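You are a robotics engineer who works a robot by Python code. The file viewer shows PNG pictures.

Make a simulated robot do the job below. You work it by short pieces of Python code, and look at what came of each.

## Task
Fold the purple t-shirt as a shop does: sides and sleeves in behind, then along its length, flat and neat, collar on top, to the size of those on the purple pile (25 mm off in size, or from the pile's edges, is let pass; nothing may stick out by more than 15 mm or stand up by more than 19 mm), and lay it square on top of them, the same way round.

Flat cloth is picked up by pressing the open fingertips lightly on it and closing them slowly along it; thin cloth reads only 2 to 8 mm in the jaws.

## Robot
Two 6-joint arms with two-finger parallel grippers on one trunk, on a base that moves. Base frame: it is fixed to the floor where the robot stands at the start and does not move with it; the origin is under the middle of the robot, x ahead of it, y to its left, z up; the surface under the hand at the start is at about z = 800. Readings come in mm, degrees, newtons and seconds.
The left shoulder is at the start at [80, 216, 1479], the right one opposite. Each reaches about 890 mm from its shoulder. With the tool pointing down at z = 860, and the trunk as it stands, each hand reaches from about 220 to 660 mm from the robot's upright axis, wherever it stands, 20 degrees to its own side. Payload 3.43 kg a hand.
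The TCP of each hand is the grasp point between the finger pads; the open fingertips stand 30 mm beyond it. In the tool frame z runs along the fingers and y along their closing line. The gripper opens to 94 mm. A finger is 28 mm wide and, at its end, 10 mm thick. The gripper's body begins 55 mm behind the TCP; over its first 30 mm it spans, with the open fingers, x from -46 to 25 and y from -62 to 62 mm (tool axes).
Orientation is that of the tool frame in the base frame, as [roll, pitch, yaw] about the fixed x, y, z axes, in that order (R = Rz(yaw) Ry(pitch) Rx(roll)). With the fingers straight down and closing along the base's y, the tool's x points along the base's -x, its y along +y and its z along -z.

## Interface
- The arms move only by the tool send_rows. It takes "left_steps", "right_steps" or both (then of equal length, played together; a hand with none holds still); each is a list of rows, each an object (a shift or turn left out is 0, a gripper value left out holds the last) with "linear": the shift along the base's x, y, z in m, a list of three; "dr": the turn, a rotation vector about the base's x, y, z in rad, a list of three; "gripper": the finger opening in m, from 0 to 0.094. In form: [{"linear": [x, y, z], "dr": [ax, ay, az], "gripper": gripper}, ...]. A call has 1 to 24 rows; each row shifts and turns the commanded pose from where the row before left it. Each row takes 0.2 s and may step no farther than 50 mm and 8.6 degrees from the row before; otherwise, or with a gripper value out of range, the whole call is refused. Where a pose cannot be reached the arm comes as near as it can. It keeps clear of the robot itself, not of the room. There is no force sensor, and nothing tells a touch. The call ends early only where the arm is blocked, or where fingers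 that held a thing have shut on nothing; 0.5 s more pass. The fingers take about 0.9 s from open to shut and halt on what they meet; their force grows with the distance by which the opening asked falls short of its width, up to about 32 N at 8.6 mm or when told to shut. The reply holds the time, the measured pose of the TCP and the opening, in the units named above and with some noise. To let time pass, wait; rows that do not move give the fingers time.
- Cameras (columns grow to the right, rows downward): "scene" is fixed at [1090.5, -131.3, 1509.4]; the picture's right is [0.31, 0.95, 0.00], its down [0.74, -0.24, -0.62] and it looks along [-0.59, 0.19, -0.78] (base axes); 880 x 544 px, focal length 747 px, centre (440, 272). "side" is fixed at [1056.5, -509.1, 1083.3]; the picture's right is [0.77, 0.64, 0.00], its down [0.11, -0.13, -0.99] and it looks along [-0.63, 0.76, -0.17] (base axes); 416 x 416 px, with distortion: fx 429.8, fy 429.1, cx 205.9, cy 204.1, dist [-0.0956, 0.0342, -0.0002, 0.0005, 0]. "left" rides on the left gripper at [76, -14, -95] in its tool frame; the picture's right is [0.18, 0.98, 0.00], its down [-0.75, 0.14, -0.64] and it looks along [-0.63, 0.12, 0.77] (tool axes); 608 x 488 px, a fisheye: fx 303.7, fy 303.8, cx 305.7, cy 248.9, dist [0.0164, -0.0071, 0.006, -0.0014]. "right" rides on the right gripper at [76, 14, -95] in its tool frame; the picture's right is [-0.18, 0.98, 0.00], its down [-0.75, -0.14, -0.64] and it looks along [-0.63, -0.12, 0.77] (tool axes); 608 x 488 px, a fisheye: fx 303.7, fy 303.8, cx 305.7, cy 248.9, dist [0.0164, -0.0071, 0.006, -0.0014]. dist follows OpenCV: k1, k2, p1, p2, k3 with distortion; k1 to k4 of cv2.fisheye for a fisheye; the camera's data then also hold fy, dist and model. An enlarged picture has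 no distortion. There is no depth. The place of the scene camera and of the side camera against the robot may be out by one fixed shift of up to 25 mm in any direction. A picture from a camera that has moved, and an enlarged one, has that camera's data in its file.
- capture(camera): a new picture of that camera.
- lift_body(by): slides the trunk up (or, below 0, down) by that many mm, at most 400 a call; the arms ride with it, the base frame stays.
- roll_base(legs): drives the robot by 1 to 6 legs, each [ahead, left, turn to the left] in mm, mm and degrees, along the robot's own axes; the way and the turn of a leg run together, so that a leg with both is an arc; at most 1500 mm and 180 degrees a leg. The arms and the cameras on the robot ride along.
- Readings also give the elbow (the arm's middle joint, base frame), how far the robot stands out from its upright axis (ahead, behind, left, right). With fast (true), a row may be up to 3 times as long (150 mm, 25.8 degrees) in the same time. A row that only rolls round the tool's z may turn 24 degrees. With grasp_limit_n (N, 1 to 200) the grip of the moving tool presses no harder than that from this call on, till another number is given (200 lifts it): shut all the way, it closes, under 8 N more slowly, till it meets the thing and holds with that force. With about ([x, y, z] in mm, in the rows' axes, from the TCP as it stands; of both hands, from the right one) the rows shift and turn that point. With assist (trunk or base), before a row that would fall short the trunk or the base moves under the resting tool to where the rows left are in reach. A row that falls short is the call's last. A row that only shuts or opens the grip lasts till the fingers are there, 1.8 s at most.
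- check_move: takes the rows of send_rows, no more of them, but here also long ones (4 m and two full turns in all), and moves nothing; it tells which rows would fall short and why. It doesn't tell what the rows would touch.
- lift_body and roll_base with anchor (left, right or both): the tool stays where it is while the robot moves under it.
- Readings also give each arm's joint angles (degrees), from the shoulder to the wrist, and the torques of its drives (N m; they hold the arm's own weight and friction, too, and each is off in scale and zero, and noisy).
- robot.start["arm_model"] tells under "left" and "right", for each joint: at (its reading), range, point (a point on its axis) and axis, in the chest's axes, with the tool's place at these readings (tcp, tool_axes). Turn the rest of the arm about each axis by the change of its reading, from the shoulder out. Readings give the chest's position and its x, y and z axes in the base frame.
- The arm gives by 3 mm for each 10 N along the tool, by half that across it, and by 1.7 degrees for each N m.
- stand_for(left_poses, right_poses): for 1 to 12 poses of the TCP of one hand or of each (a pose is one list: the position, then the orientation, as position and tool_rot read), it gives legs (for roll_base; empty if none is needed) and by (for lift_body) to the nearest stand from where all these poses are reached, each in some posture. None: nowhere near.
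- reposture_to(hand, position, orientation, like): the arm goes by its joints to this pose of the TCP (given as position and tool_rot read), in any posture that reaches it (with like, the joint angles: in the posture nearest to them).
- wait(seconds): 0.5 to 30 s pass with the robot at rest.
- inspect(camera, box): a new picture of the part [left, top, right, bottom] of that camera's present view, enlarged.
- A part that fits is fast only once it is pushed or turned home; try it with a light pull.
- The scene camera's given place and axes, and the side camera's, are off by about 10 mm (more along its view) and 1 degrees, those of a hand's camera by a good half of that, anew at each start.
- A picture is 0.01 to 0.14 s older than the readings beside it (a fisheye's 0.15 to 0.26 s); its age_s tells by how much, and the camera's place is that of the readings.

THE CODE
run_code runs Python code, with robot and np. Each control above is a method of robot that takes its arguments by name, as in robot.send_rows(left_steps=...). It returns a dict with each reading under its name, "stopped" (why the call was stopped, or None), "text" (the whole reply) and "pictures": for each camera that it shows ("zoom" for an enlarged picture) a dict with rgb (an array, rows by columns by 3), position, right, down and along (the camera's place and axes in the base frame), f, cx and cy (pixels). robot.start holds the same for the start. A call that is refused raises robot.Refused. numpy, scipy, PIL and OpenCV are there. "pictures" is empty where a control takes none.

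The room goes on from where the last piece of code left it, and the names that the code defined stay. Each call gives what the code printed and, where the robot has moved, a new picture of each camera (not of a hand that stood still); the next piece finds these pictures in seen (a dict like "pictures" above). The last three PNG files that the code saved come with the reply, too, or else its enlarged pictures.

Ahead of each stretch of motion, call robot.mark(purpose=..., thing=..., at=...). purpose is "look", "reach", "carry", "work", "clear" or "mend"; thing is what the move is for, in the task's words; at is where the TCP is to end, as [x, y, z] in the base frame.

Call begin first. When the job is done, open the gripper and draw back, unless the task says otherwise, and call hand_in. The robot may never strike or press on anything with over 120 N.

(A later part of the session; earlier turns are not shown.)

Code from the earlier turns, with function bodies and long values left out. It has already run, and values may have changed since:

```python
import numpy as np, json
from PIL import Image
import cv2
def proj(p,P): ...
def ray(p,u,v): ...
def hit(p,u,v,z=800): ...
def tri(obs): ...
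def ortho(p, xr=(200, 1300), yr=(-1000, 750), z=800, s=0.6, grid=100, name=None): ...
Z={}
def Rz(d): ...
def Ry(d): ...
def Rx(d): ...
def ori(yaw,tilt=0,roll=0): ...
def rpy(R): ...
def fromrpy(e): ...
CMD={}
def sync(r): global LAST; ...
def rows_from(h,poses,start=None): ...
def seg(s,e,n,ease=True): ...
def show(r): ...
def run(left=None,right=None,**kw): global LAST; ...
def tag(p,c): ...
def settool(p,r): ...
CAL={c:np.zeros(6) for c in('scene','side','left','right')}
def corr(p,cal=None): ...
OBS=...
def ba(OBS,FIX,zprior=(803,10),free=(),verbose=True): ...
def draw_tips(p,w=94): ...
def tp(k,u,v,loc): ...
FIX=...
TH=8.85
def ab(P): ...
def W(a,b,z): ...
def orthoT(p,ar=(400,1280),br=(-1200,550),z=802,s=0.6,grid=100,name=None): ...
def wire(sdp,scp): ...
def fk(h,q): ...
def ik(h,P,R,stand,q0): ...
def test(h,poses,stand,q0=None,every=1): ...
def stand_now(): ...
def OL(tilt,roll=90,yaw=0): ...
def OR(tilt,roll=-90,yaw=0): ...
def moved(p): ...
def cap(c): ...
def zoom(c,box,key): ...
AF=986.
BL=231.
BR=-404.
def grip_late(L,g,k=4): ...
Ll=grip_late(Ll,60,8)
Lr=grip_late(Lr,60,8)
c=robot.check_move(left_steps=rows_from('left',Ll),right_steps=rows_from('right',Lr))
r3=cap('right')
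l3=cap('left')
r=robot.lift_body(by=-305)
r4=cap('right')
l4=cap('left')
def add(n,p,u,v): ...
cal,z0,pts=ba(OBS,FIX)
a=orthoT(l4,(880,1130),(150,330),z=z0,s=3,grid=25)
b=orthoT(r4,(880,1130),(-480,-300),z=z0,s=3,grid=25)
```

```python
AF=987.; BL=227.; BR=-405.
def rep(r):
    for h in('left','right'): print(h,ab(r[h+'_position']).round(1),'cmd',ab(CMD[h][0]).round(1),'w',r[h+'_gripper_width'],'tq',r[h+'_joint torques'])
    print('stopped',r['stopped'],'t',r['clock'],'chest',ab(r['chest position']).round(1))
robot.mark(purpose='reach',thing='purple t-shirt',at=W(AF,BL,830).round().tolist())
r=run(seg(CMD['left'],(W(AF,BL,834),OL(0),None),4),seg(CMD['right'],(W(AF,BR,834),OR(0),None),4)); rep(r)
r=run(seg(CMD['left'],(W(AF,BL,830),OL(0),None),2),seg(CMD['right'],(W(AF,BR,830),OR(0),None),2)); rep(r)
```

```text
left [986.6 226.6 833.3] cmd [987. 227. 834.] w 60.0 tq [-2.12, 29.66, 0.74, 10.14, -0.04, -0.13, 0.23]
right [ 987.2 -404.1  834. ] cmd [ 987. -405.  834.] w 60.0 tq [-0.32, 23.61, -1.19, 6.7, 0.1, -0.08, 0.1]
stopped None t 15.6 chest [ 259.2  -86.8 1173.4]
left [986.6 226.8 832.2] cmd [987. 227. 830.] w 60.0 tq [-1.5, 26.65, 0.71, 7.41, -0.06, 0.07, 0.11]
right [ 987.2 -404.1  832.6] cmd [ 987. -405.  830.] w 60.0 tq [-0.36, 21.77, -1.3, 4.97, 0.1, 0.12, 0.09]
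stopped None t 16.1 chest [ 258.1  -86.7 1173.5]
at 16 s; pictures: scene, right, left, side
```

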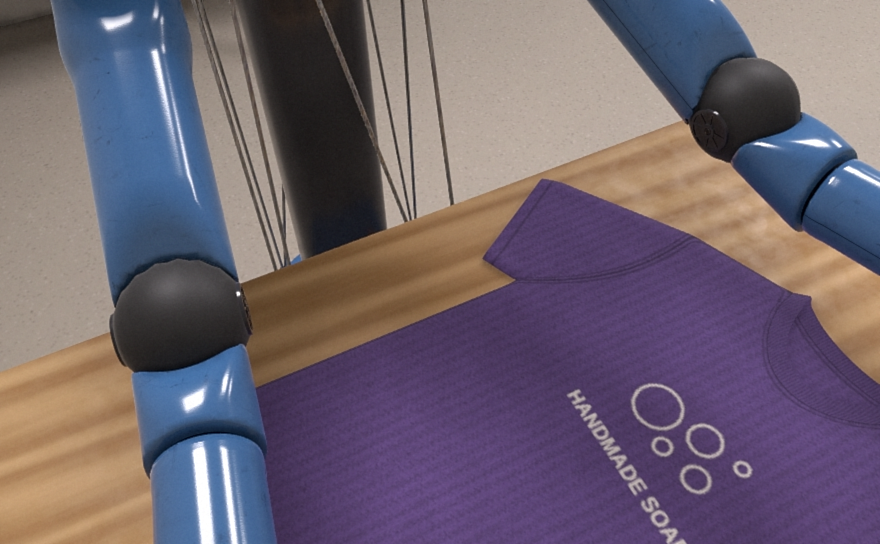

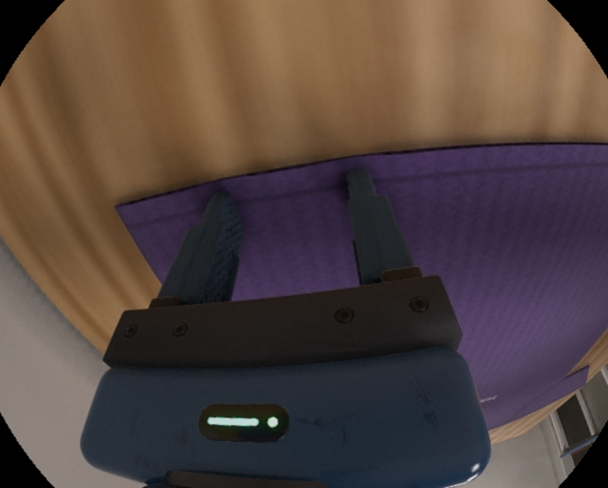

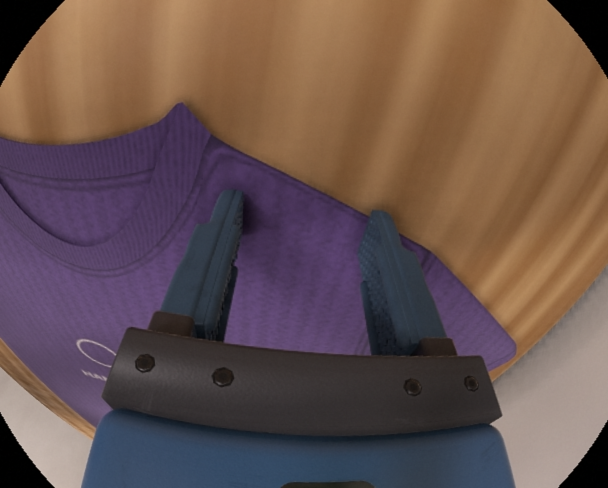

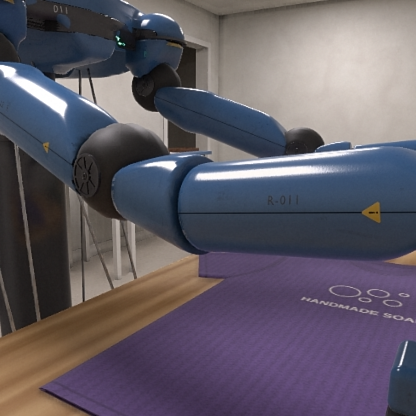

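```python
def hold(h,gs): return [(CMD[h][0],CMD[h][1],g) for g in gs]
gs=[54,48,42,36,30,24,18,12,0,0]
r=run(hold('left',gs),hold('right',gs)); rep(r)
a=zoom('right',[200,110,400,270],'t'); b=zoom('left',[200,130,400,290],'t')
Image.fromarray(np.hstack([b['rgb'],a['rgb']])).save('a.png')
```

```text
left [986.5 226.4 832.3] cmd [987. 227. 830.] w 4.2 tq [-1.09, 26.68, 0.49, 7.93, -0.2, 0.02, 0.2]
right [ 986.6 -403.9  832.8] cmd [ 987. -405.  830.] w 4.6 tq [-0.25, 21.46, -1.28, 5.21, 0.1, 0.08, 0.1]
stopped None t 25.3 chest [ 257.9  -86.8 1173.4]
at 25 s; pictures: scene, right, left, side, a.png
```

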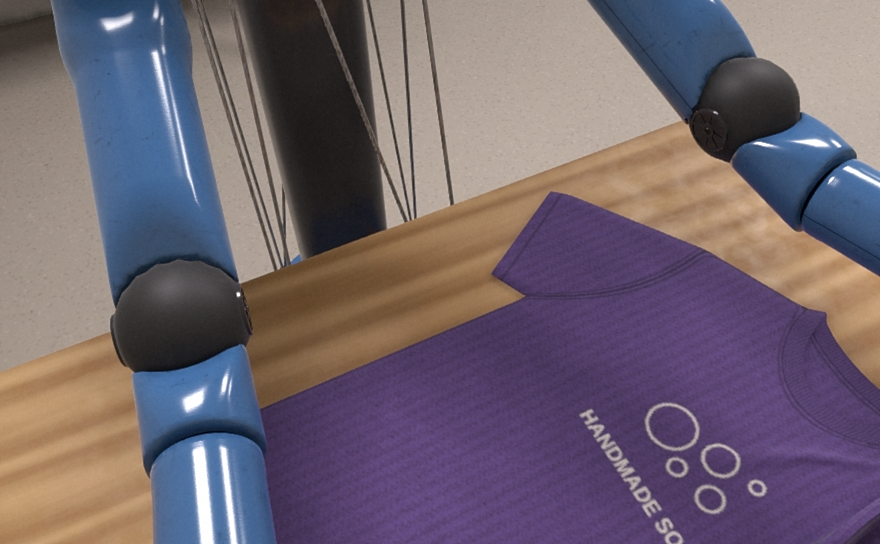

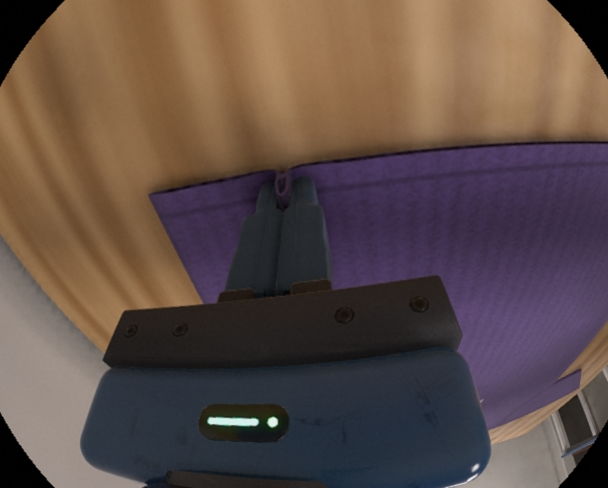

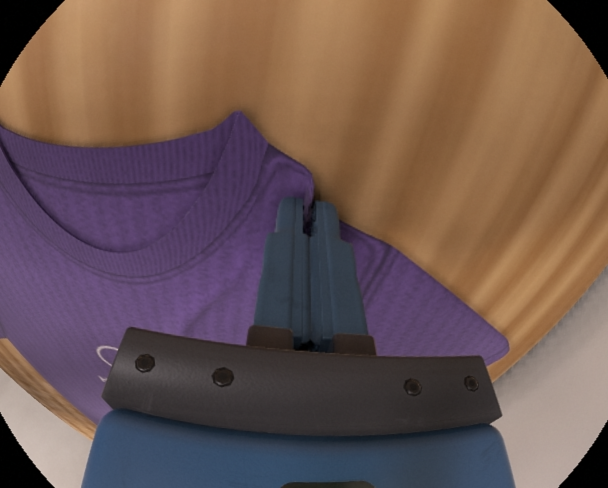

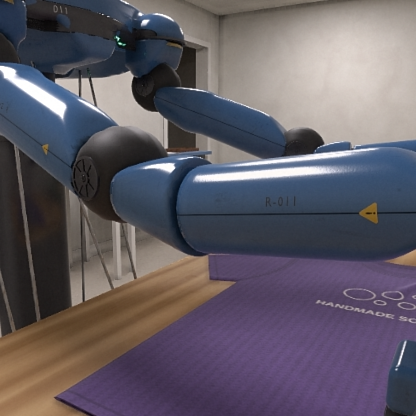

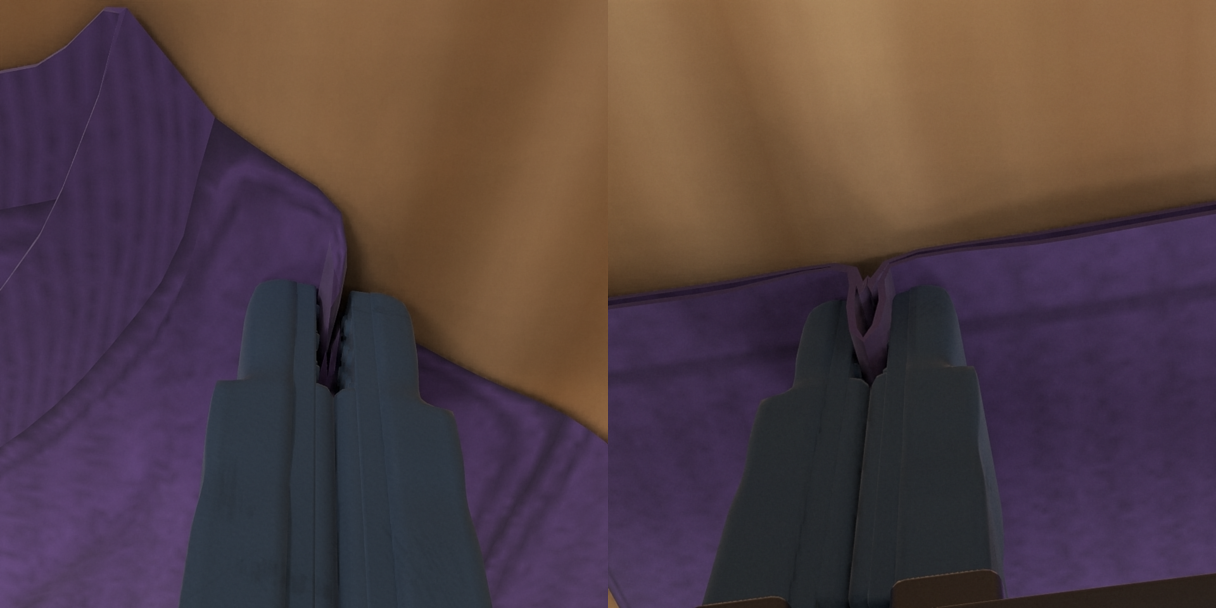

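```python
robot.mark(purpose='work',thing='purple t-shirt',at=W(495,BL,835).round().tolist())
r=robot.lift_body(by=320); sync(r); rep(r)
```

```text
left [ 987.9  226.4 1148. ] cmd [ 987.9  226.4 1148. ] w 4.2 tq [-0.62, 30.75, 1.05, 9.61, -0.26, 0.03, 0.1]
right [ 987.4 -404.6 1148.5] cmd [ 987.4 -404.6 1148.5] w 4.6 tq [-0.34, 24.71, -1.16, 6.46, -0.01, -0.01, 0.15]
stopped None t 29.9 chest [ 260.1  -86.9 1492.8]
at 30 s; pictures: scene, right, left, side
```

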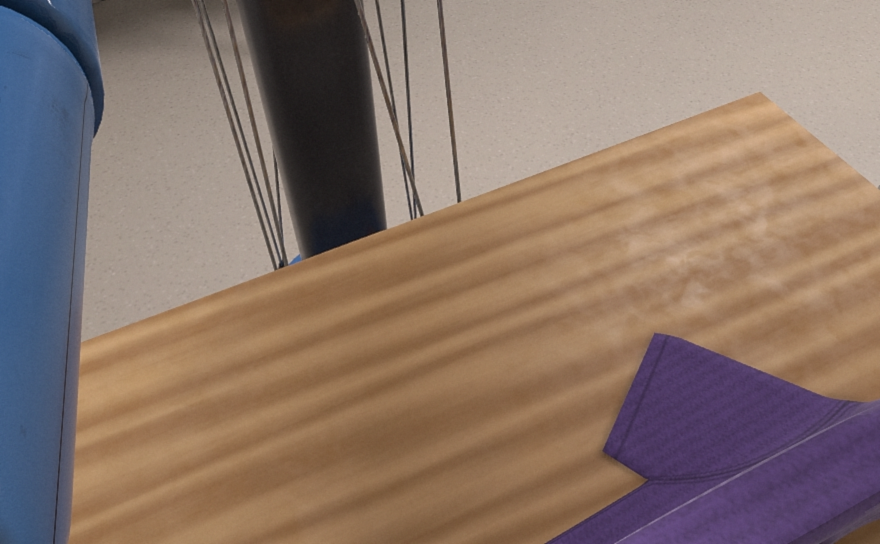

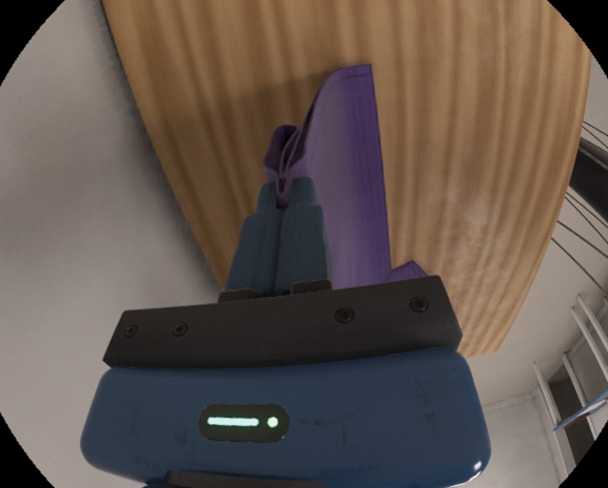

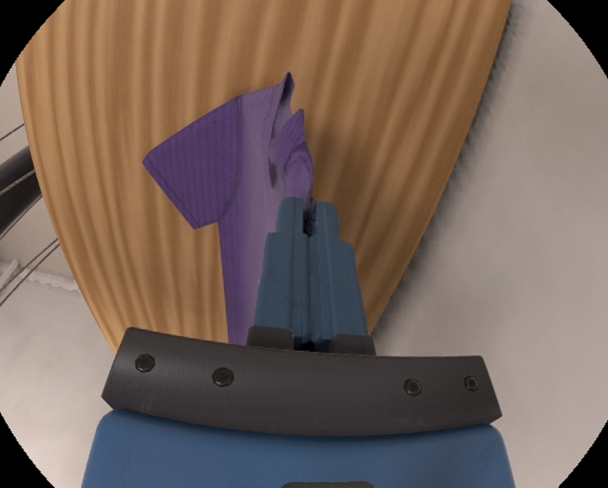

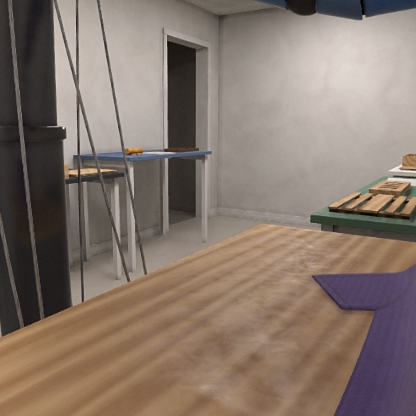

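```python
from scipy.interpolate import PchipInterpolator
def path(keys,n,ease=0.5):
    # keys: rows of numbers; spaced by the distance of their first 3 columns
    K=np.array(keys,float); d=np.r_[0,np.cumsum(np.linalg.norm(np.diff(K[:,:3],axis=0),axis=1)+1e-3)]
    t=np.arange(1,n+1)/n; t=(1-ease)*t+ease*(3*t*t-2*t**3)
    return PchipInterpolator(d/d[-1],K,axis=0)(t)
up=path([[987.5,0,1148,0],[1010,0,1250,28],[1045,0,1345,55]],10)
UL=[(W(a,BL,z),OL(t),None) for a,_,z,t in up]; UR=[(W(a,BR,z),OR(t),None) for a,_,z,t in up]
q=test('left',UL,stand_now(),every=3)
lay=path([[1045,0,1345,55],[990,0,1312,54],[780,0,1090,50],[570,0,868,45],[535,0,843,45],[500,0,837,45]],28)
st=(W(140,-87,1493),TH)
q=test('left',[(W(a,BL,z),OL(t),None) for a,_,z,t in lay],st,q0=q,every=3)
print(robot.check_move(left_steps=rows_from('left',UL),right_steps=rows_from('right',UR))['text'])
```

```text
left [ 990.  227. 1161.] err 0.0 [  9.  58.  45.   1. -99. -99.] elbow [ 663.  178. 1331.]
left [1003.  227. 1224.] err 0.0 [ 10.  51.  69.   3. -99. -98.] elbow [ 640.  179. 1292.]
left [1025.  227. 1296.] err 0.0 [ 10.  47.  83.   7. -90. -98.] elbow [ 628.  180. 1275.]
left [1045.  227. 1345.] err 0.0 [ 11.  47.  87.   9. -79. -98.] elbow [ 625.  181. 1272.]
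left [1032.  227. 1338.] err 0.0 [   9.   65.   47.    8.  -58. -100.] elbow [ 559.  180. 1372.]
left [ 982.  227. 1306.] err 0.0 [  9.  53.  67.   8. -66. -99.] elbow [ 526.  179. 1302.]
left [ 925.  227. 1254.] err 0.0 [ 10.  40.  82.   9. -70. -99.] elbow [ 477.  175. 1240.]
left [ 863.  227. 1185.] err 0.0 [  12.   27.   92.   10.  -69. -101.] elbow [ 414.  168. 1188.]
left [ 798.  227. 1110.] err 0.0 [  13.   14.   99.   11.  -64. -104.] elbow [ 341.  157. 1151.]
left [ 730.  227. 1035.] err 0.0 [  15.    2.  101.   14.  -57. -108.] elbow [ 270.  143. 1133.]
left [665. 227. 962.] err 0.0 [  18.   -7.   99.   18.  -48. -115.] elbow [ 214.  127. 1129.]
left [605. 227. 899.] err 0.0 [  22.  -13.   94.   25.  -40. -126.] elbow [ 175.  110. 1132.]
left [549. 227. 851.] err 0.0 [  28.  -18.   88.   36.  -34. -142.] elbow [ 151.   92. 1137.]
left [500. 227. 837.] err 0.0 [  36.  -23.   89.   45.  -36. -156.] elbow [ 133.   65. 1145.]
every row is in reach
at 31 s; pictures: scene, side
```

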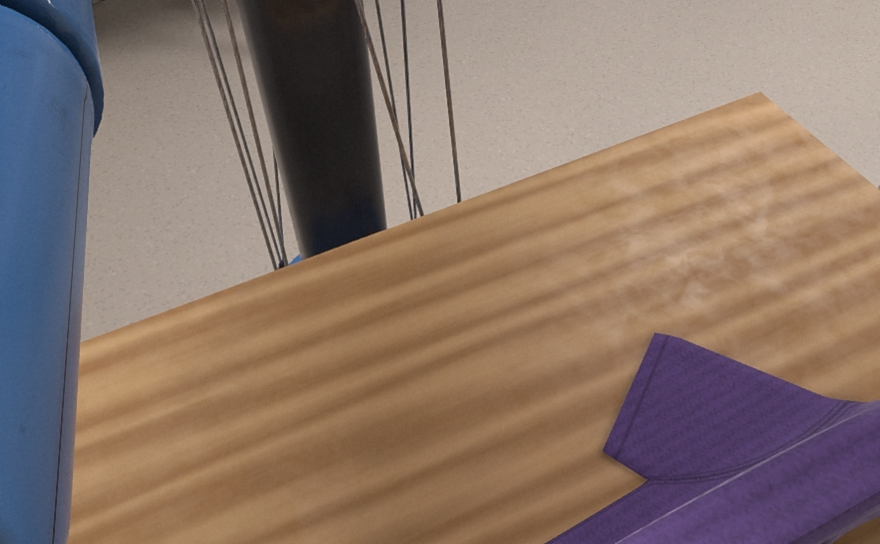

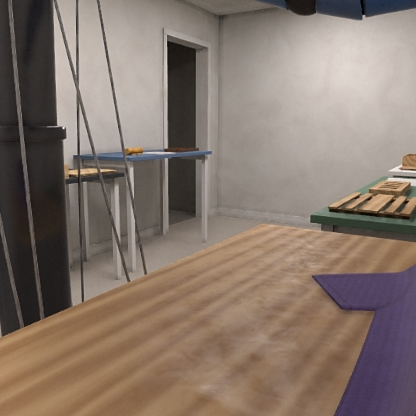

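```python
r=run(UL,UR); rep(r)
r=robot.roll_base(legs=[[-140,0,0]],anchor='both'); print(r['stopped']); sync(r); rep(r); show(r)
```

```text
left [1044.9  227.  1345.9] cmd [1045.  227. 1345.] w 4.2 tq [0.85, 27.08, 1.05, 9.65, -0.17, 0.97, 0.1]
right [1045.5 -405.  1345.9] cmd [1045. -405. 1345.] w 4.6 tq [-0.05, 21.89, -1.23, 6.89, 0.04, 1.19, 0.08]
stopped None t 33.1 chest [ 259.7  -86.8 1492.8]
None
left [1044.2  227.2 1345.5] cmd [1044.2  227.2 1345.5] w 4.2 tq [0.06, 32.98, 0.54, 11.63, -0.1, 0.95, 0.1]
right [1044.7 -404.1 1345.7] cmd [1044.7 -404.1 1345.7] w 4.6 tq [0.08, 26.39, -1.27, 8.07, 0.07, 1.03, 0.11]
stopped None t 36.3 chest [ 133.1  -87.  1492.8]
t 36.3 stopped None
left [996.8, 385.1, 1345.5] [124.9, 0.1, 98.7] w 4.2 q [8.4, 71.3, 0.0, 34.7, 9.2, -51.5, -100.7] el [529.0, 266.0, 1412.0]
right [1094.4, -238.6, 1345.7] [-125.2, -0.2, -81.4] w 4.6 q [8.7, 71.6, 0.0, 34.2, 8.7, -51.5, -100.4] el [613.0, -265.0, 1414.0]
base [146.0, -64.8, 9.0] chest [144.9, -65.5, 1492.8]
at 37 s; pictures: scene, right, left, side
```

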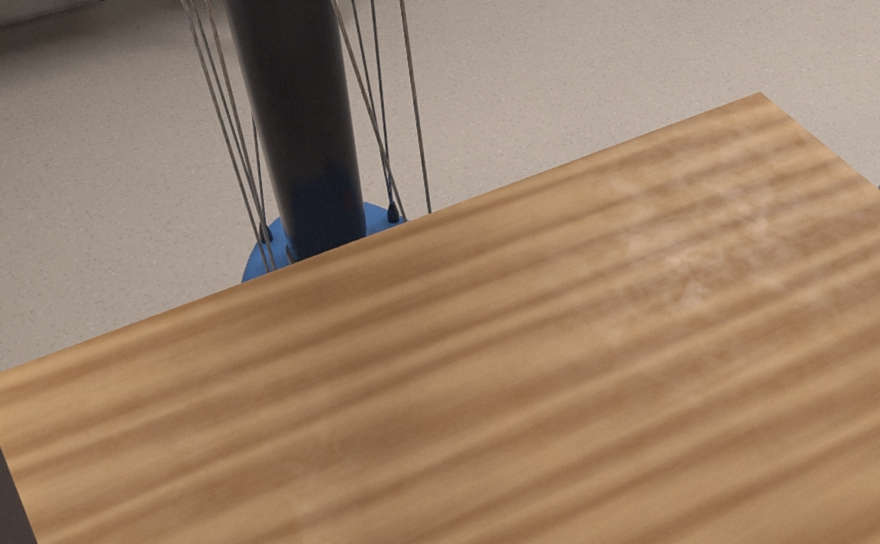

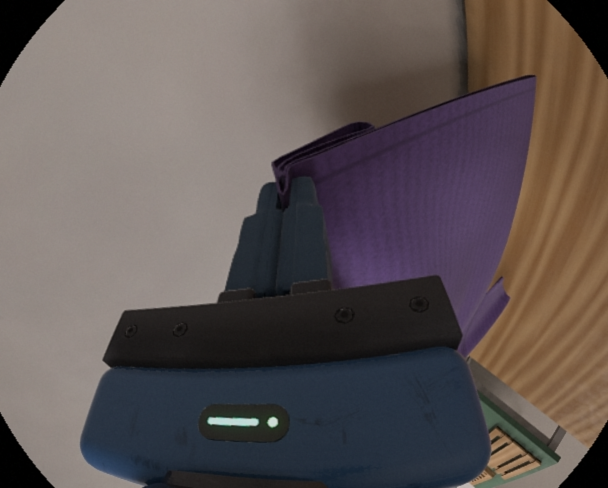

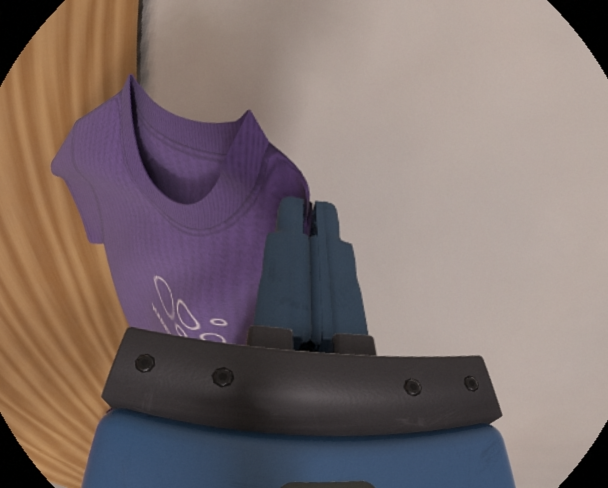

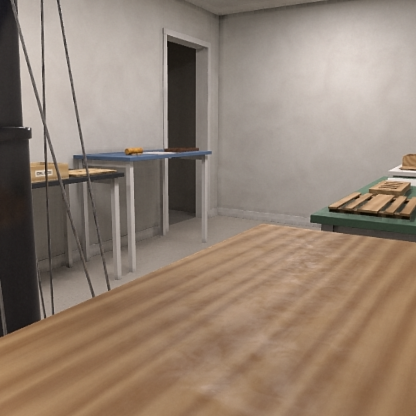

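```python
a=zoom('left',[30,100,150,260],'ta'); b=zoom('right',[440,250,540,370],'tb')
Image.fromarray(np.hstack([a['rgb'],b['rgb']])).save('a.png')
lay=path([[1045,0,1345,55],[990,0,1312,54],[780,0,1090,50],[570,0,868,44],[535,0,843,42],[500,0,837,42]],24,ease=0.3)
LL=[(W(a,BL,z),OL(t),None) for a,_,z,t in lay]; LR=[(W(a,BR,z),OR(t),None) for a,_,z,t in lay]
print(max(np.linalg.norm(x['linear']) for x in rows_from('left',LL)))
print(robot.check_move(left_steps=rows_from('left',LL),right_steps=rows_from('right',LR))['text'])
```

```text
0.03626134275372649
left hand would fall short: row 23, 24 (row 23: the arm would meet the robot's body; short by 6.0 mm and 0.0 degrees; no clear posture reaches the last pose from here; it does with the base 0.0 mm ahead and 100.0 to the left; it does with the tool turned by [-2.0, 15.0, 0.0] degrees about the base axes; with assist the robot looks for a place from which the rows are in reach)
right hand would fall short: row 23, 24 (row 23: the arm would meet the robot's body; short by 9.0 mm and 0.0 degrees; no clear posture reaches the last pose from here; it does with the base 0.0 mm ahead and 100.0 to the left; it does with the tool turned by [-11.0, -2.0, -10.0] degrees about the base axes; with assist the robot looks for a place from which the rows are in reach)
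at 37 s; pictures: scene, side, a.png
```

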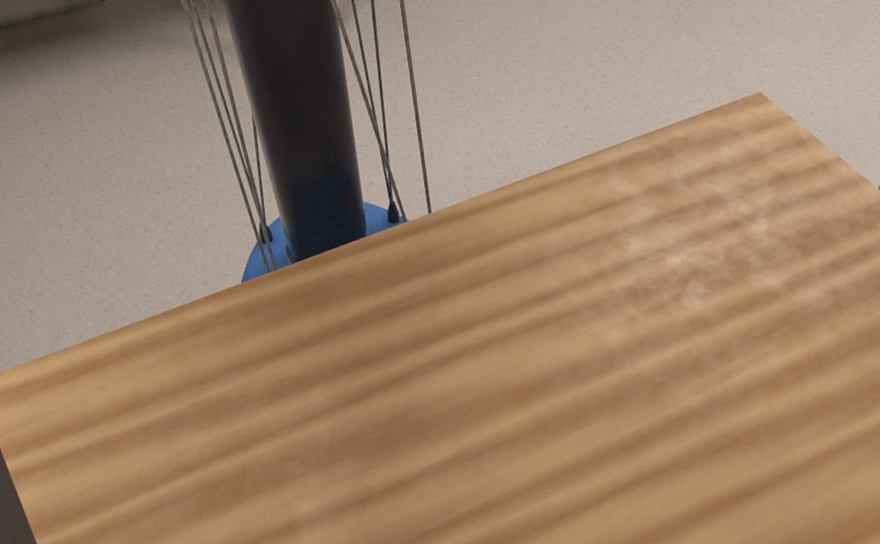

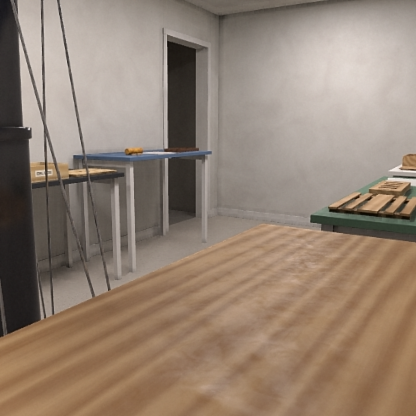

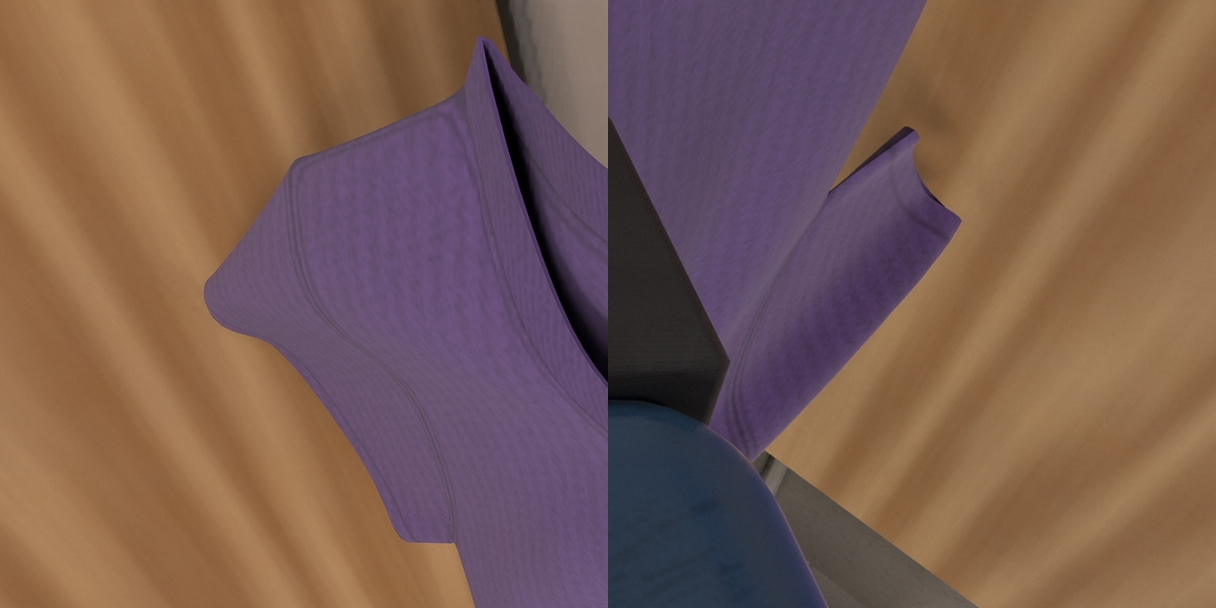

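```python
def tri2(*obs):
    X,e=tri([(corr(p),u,v) for p,u,v in obs]); return ab(X).round(1),e
print('tip',tri2((a if False else Z['ta'],207,297),(Z['tb'],353,219)),'under',tri2((Z['ta'],402,540),(Z['tb'],300,127)))
for te in (36,30,26):
    lay=path([[1045,0,1345,55],[990,0,1312,54],[780,0,1090,48],[570,0,868,te+5],[535,0,843,te+2],[502,0,837,te]],24,ease=0.3)
    LL=[(W(a,BL,z),OL(t),None) for a,_,z,t in lay]; LR=[(W(a,BR,z),OR(t),None) for a,_,z,t in lay]
    print(te,robot.check_move(left_steps=rows_from('left',LL),right_steps=rows_from('right',LR))['text'])
```

```text
tip (array([1048.7,   99.5,  825. ]), [0.1, 0.1]) under (array([1064.4,  -31. ,  912.1]), [2.9, 2.9])
36 left hand would fall short: row 24 (row 24: the arm would meet the robot's body; short by 16.0 mm and 1.0 degrees; no clear posture reaches the last pose from here; it does with the base 71.0 mm ahead and 71.0 to the left; it does with the tool turned by [-2.0, 15.0, 0.0] degrees about the base axes; with assist the robot looks for a place from which the rows are in reach)
right hand would fall short: row 24 (row 24: the arm would meet the robot's body; short by 19.0 mm and 1.0 degrees; no clear posture reaches the last pose from here; it does with the base 0.0 mm ahead and 100.0 to the left; it does with the tool turned by [-12.0, -2.0, -9.0] degrees about the base axes; with assist the robot looks for a place from which the rows are in reach)
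30 every row is in reach
26 every row is in reach
at 37 s; pictures: scene, side
```

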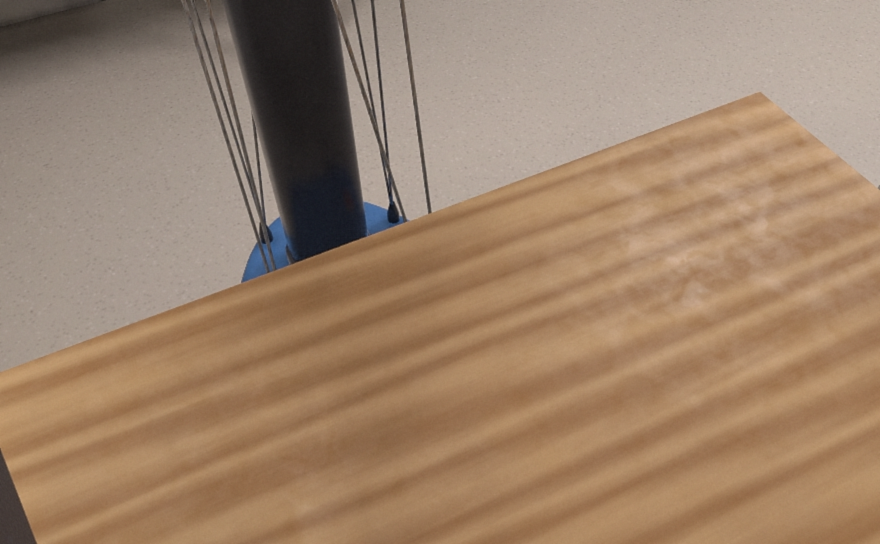

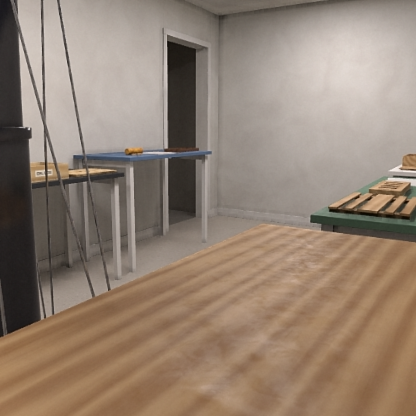

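```python
lay=path([[1045,0,1345,55],[1000,0,1326,54],[930,0,1285,53],[832,0,1202,50],[720,0,1092,46],[595,0,952,39],[545,0,882,33],[518,0,848,29],[498,0,837,27]],27,ease=0.2)
LL=[(W(a,BL,z),OL(t),None) for a,_,z,t in lay]; LR=[(W(a,BR,z),OR(t),None) for a,_,z,t in lay]
print(robot.check_move(left_steps=rows_from('left',LL[3:]),right_steps=rows_from('right',LR[3:]))['text'])
print(lay[:12].round())
r=run(LL[:10],LR[:10]); rep(r)
```

```text
every row is in reach
[[1024.    0. 1337.   54.]
 [1002.    0. 1327.   54.]
 [ 979.    0. 1315.   54.]
 [ 956.    0. 1302.   53.]
 [ 934.    0. 1287.   53.]
 [ 911.    0. 1271.   53.]
 [ 889.    0. 1253.   52.]
 [ 867.    0. 1234.   51.]
 [ 845.    0. 1214.   50.]
 [ 823.    0. 1194.   50.]
 [ 801.    0. 1173.   49.]
 [ 779.    0. 1152.   48.]]
left [ 822.8  227.2 1194.5] cmd [ 823.   227.  1193.8] w 4.2 tq [-0.19, 21.82, 1.08, 10.21, -0.09, 0.91, 0.04]
right [ 822.9 -404.9 1194. ] cmd [ 823.  -405.  1193.8] w 4.6 tq [0.02, 17.51, -1.24, 7.06, 0.13, 1.01, 0.08]
stopped None t 40.4 chest [ 133.3  -86.9 1492.9]
at 41 s; pictures: scene, right, left, side
```

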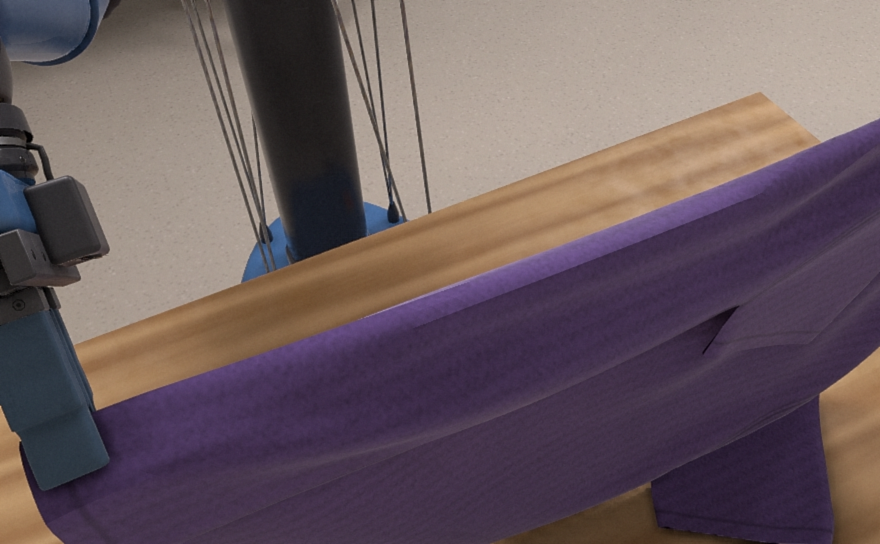

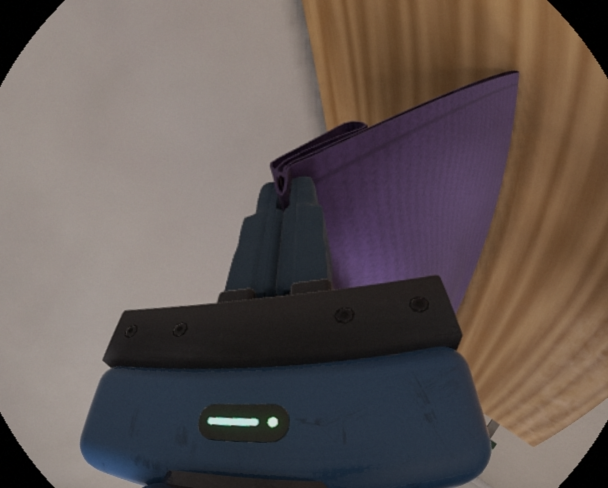

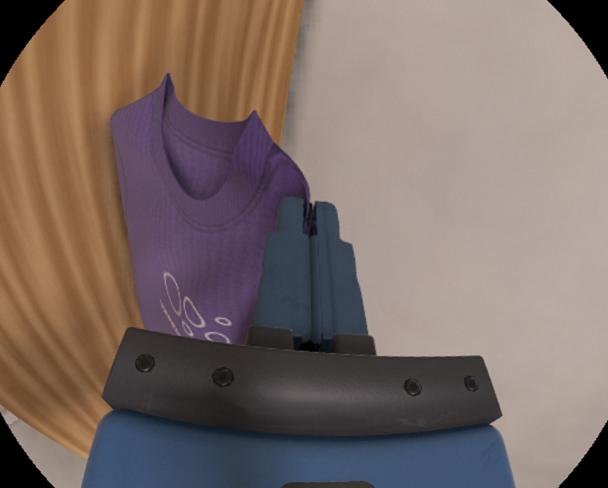

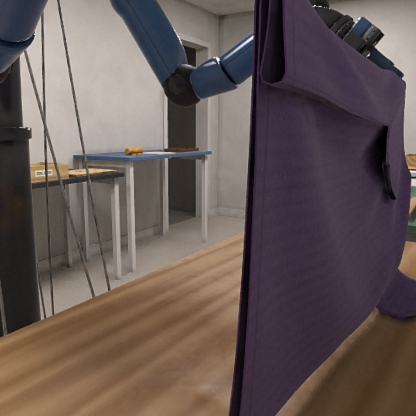

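```python
r=run(LL[10:],LR[10:]); rep(r); show(r)
```

```text
left [498.1 227.7 837.7] cmd [498. 227. 837.] w 4.2 tq [-0.77, 3.65, 0.73, 9.55, 0.02, 0.3, 0.06]
right [ 497.4 -404.5  838.5] cmd [ 498. -405.  837.] w 4.6 tq [-0.31, 3.45, -1.22, 5.78, 0.24, 0.27, 0.06]
stopped None t 47.0 chest [ 132.7  -87.  1492.9]
t 47.0 stopped None
left [457.1, 301.6, 837.7] [152.9, -0.1, 98.7] w 4.2 q [27.1, -18.7, 0.0, 93.8, 15.4, -51.7, -124.5] el [125.0, 112.0, 1138.0]
right [553.7, -323.2, 838.5] [-153.0, -0.1, -81.1] w 4.6 q [28.2, -18.7, 0.0, 94.0, 15.7, -52.1, -125.3] el [181.0, -239.0, 1138.0]
base [146.1, -64.8, 9.0] chest [144.5, -65.5, 1492.9]
at 47 s; pictures: scene, right, left, side
```

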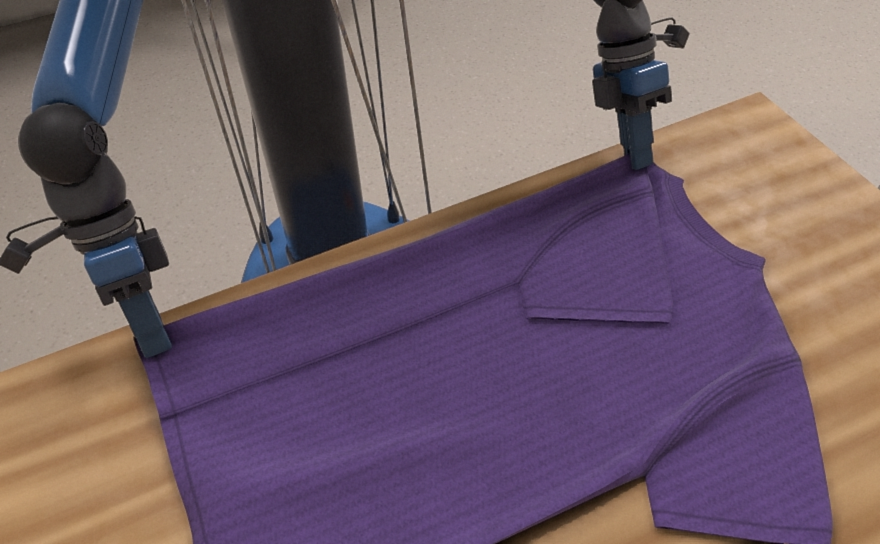

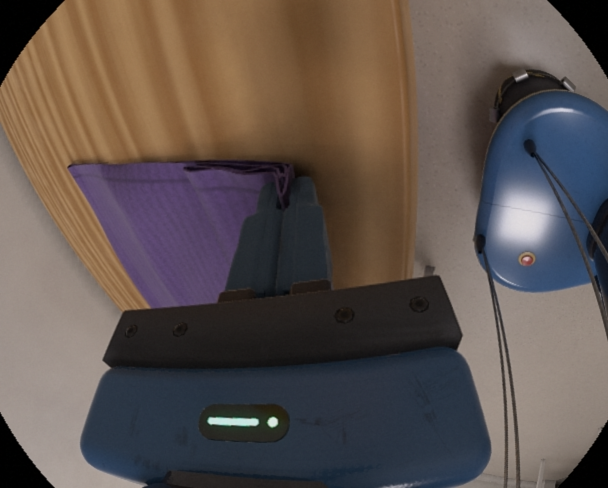

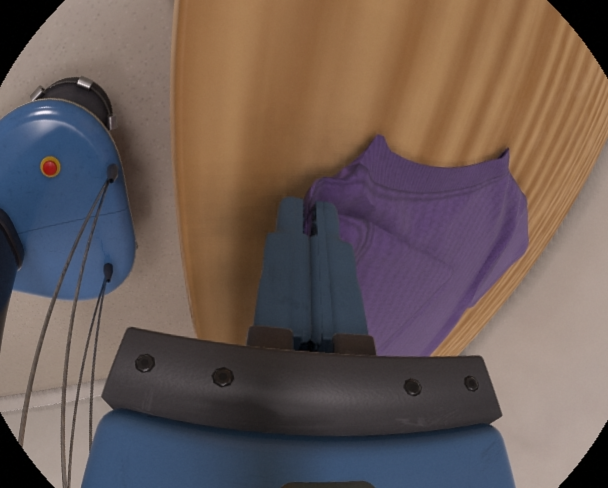

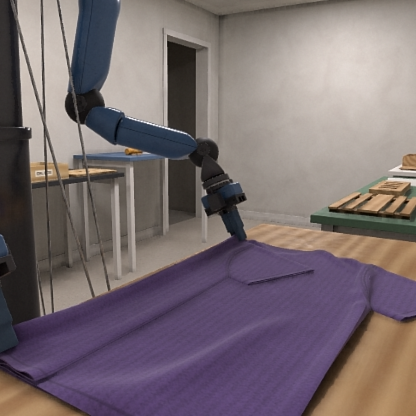

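```python
s5=cap('scene'); d5=cap('side'); r5=cap('right'); l5=cap('left')
orthoT(s5,(440,1050),(-500,350),z=804,s=1.2,grid=50,name='o1.png')
a=zoom('side',[250,220,416,416],'ta'); b=zoom('right',[40,120,200,280],'tb')
Image.fromarray(np.hstack([cv2.resize(a['rgb'],(608,608)),b['rgb']])).save('a.png')
c=zoom('scene',[480,330,880,544],'tc'); Image.fromarray(c['rgb']).save('b.png')
```

```text
at 47 s; pictures: o1.png, a.png, b.png
```

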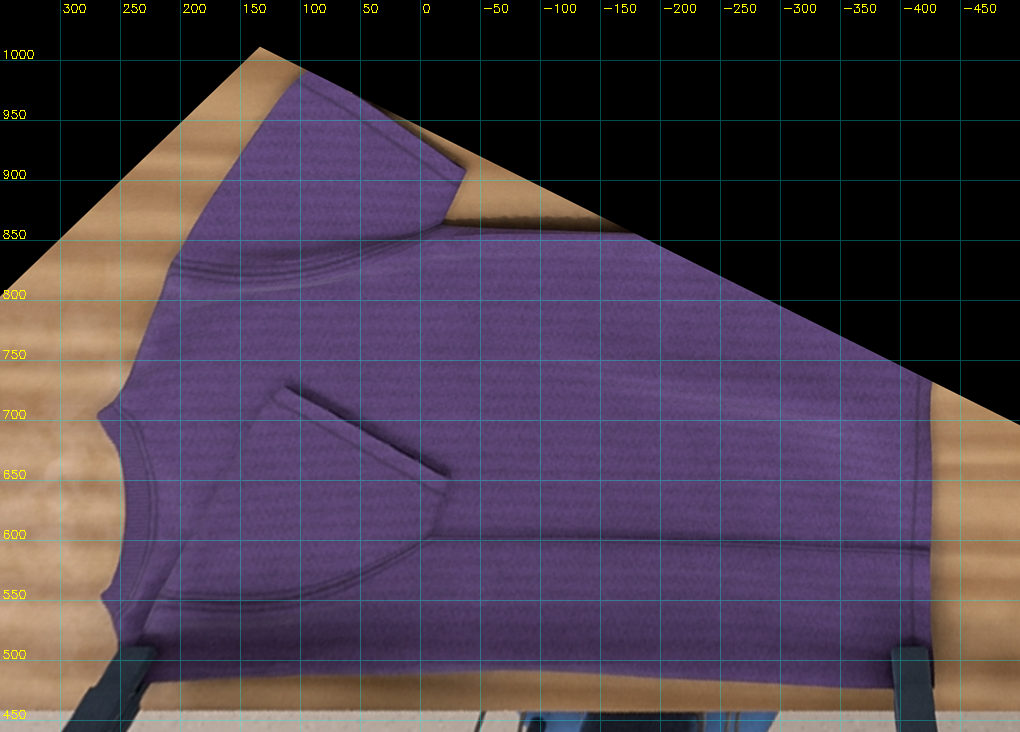

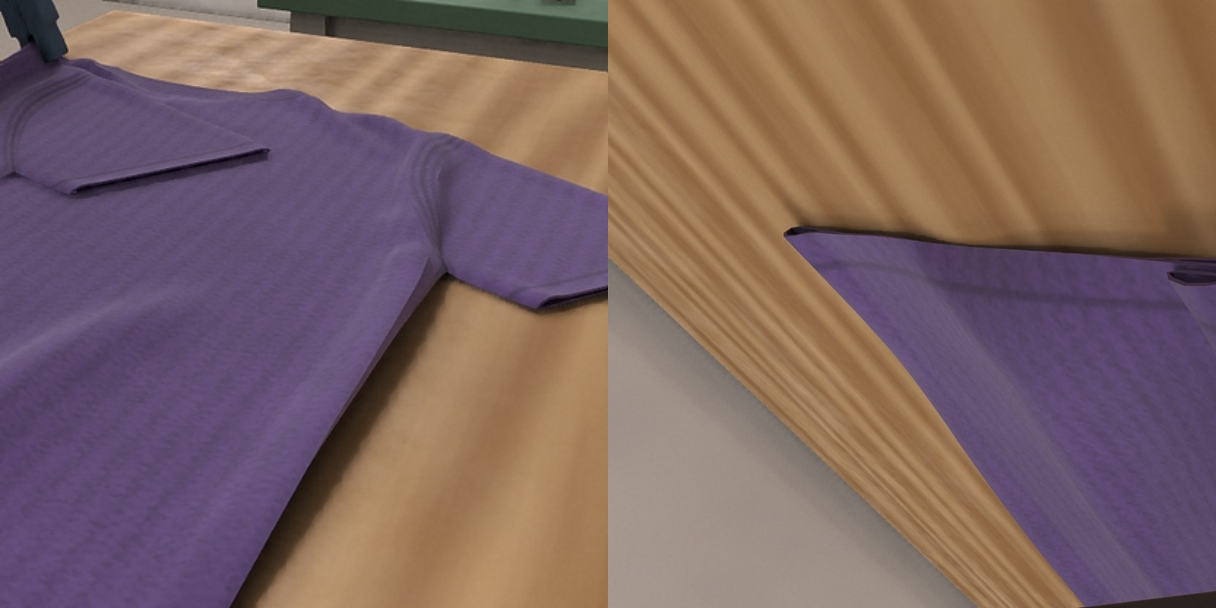

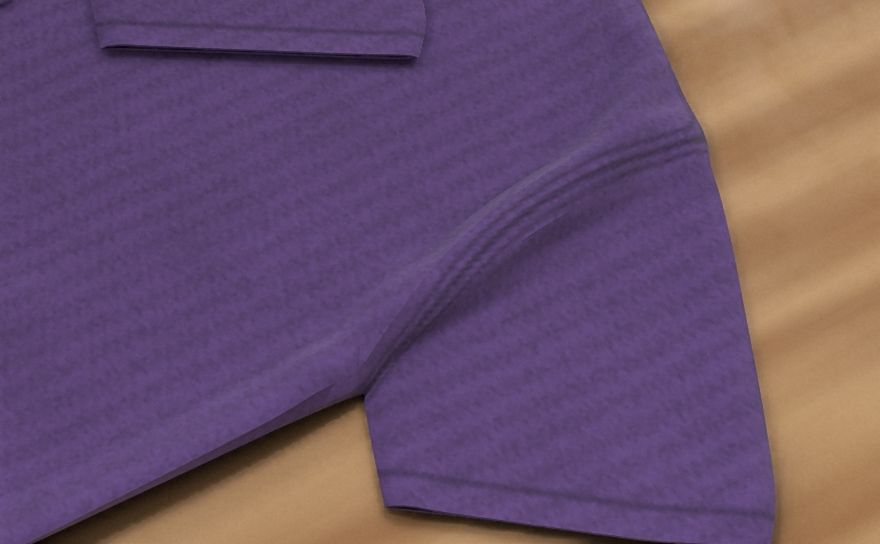

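```python
robot.mark(purpose='clear',thing='purple t-shirt',at=W(505,BL,930).round().tolist())
k=[(497,841,26,16),(496,845,25,28),(495,850,24,40),(494,862,22,44),(495,885,18,44),(500,910,13,44),(508,935,8,44)]
LL=[(W(a,BL,z),OL(t),g) for a,z,t,g in k]; LR=[(W(a,BR,z),OR(t),g) for a,z,t,g in k]
c=robot.check_move(left_steps=rows_from('left',LL),right_steps=rows_from('right',LR))['text']; print(c)
if 'every' in c:
    r=run(LL,LR); rep(r)
    s6=cap('scene'); d6=cap('side'); r6=cap('right'); l6=cap('left')
    orthoT(s6,(440,1050),(-500,350),z=804,s=1.2,grid=50,name='o1.png')
```

```text
every row is in reach
left [507.8 227.2 935.3] cmd [508. 227. 935.] w 44.1 tq [-1.57, 6.59, 0.51, 10.27, -0.07, 0.13, 0.07]
right [ 508.2 -405.   934.5] cmd [ 508. -405.  935.] w 43.7 tq [-0.04, 5.49, -1.29, 6.98, 0.2, 0.16, 0.06]
stopped None t 49.6 chest [ 133.5  -87.  1492.9]
at 50 s; pictures: scene, right, left, side, o1.png
```

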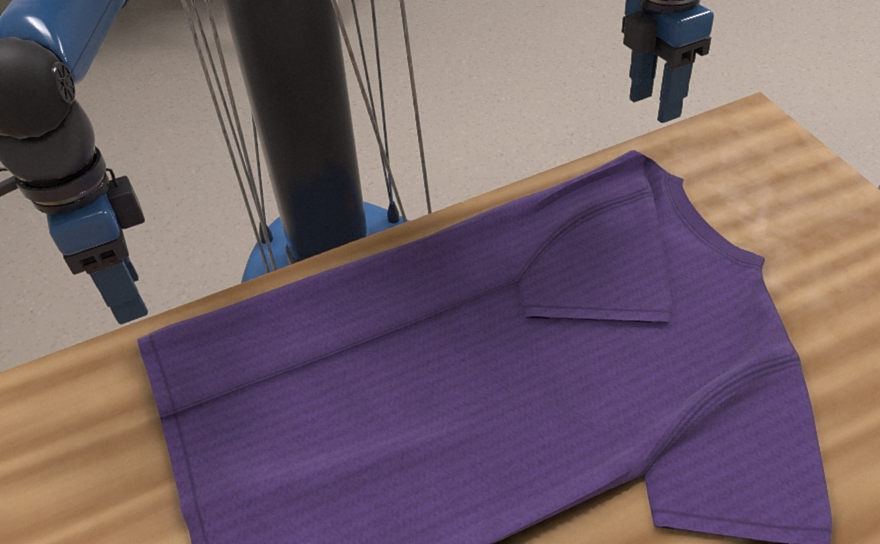

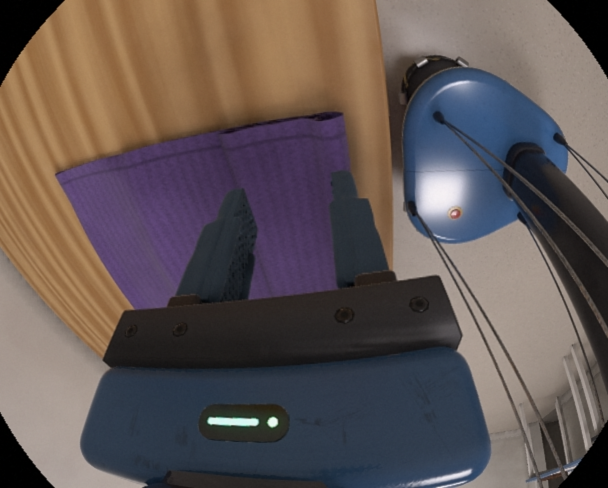

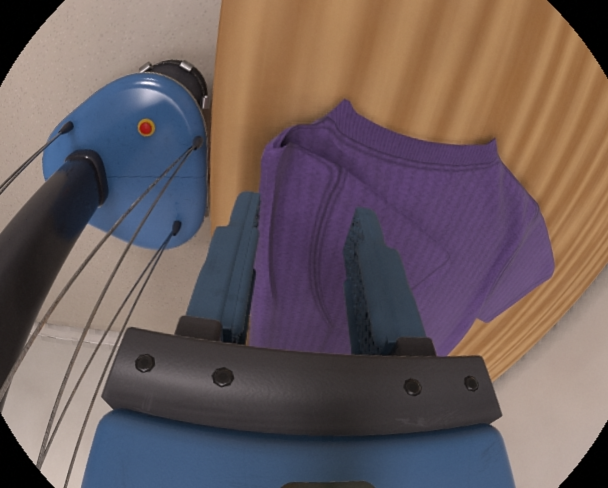

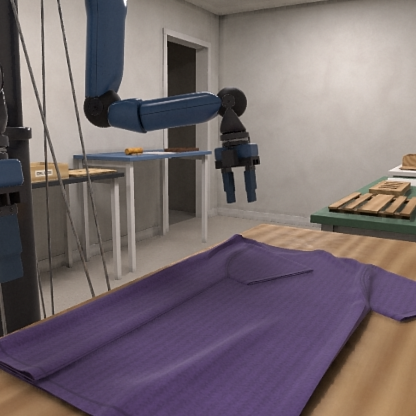

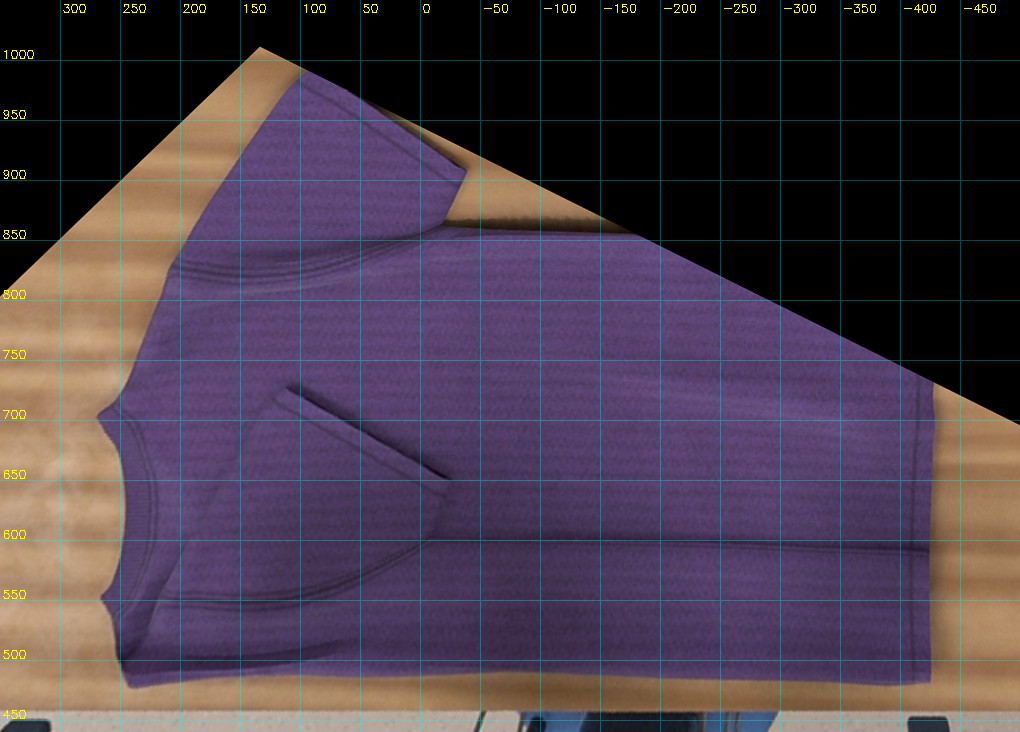

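```python
a=zoom('left',[230,85,390,245],'ta'); b=zoom('right',[210,60,370,200],'tb')
Image.fromarray(np.hstack([a['rgb'],b['rgb']])).save('a.png')
c=zoom('side',[190,210,300,300],'tc'); d=zoom('side',[0,310,110,416],'td'); Image.fromarray(np.hstack([c['rgb'],d['rgb']])).save('b.png')
e=zoom('scene',[560,130,720,240],'te'); Image.fromarray(e['rgb']).save('c.png')
```

```text
at 50 s; pictures: a.png, b.png, c.png
```

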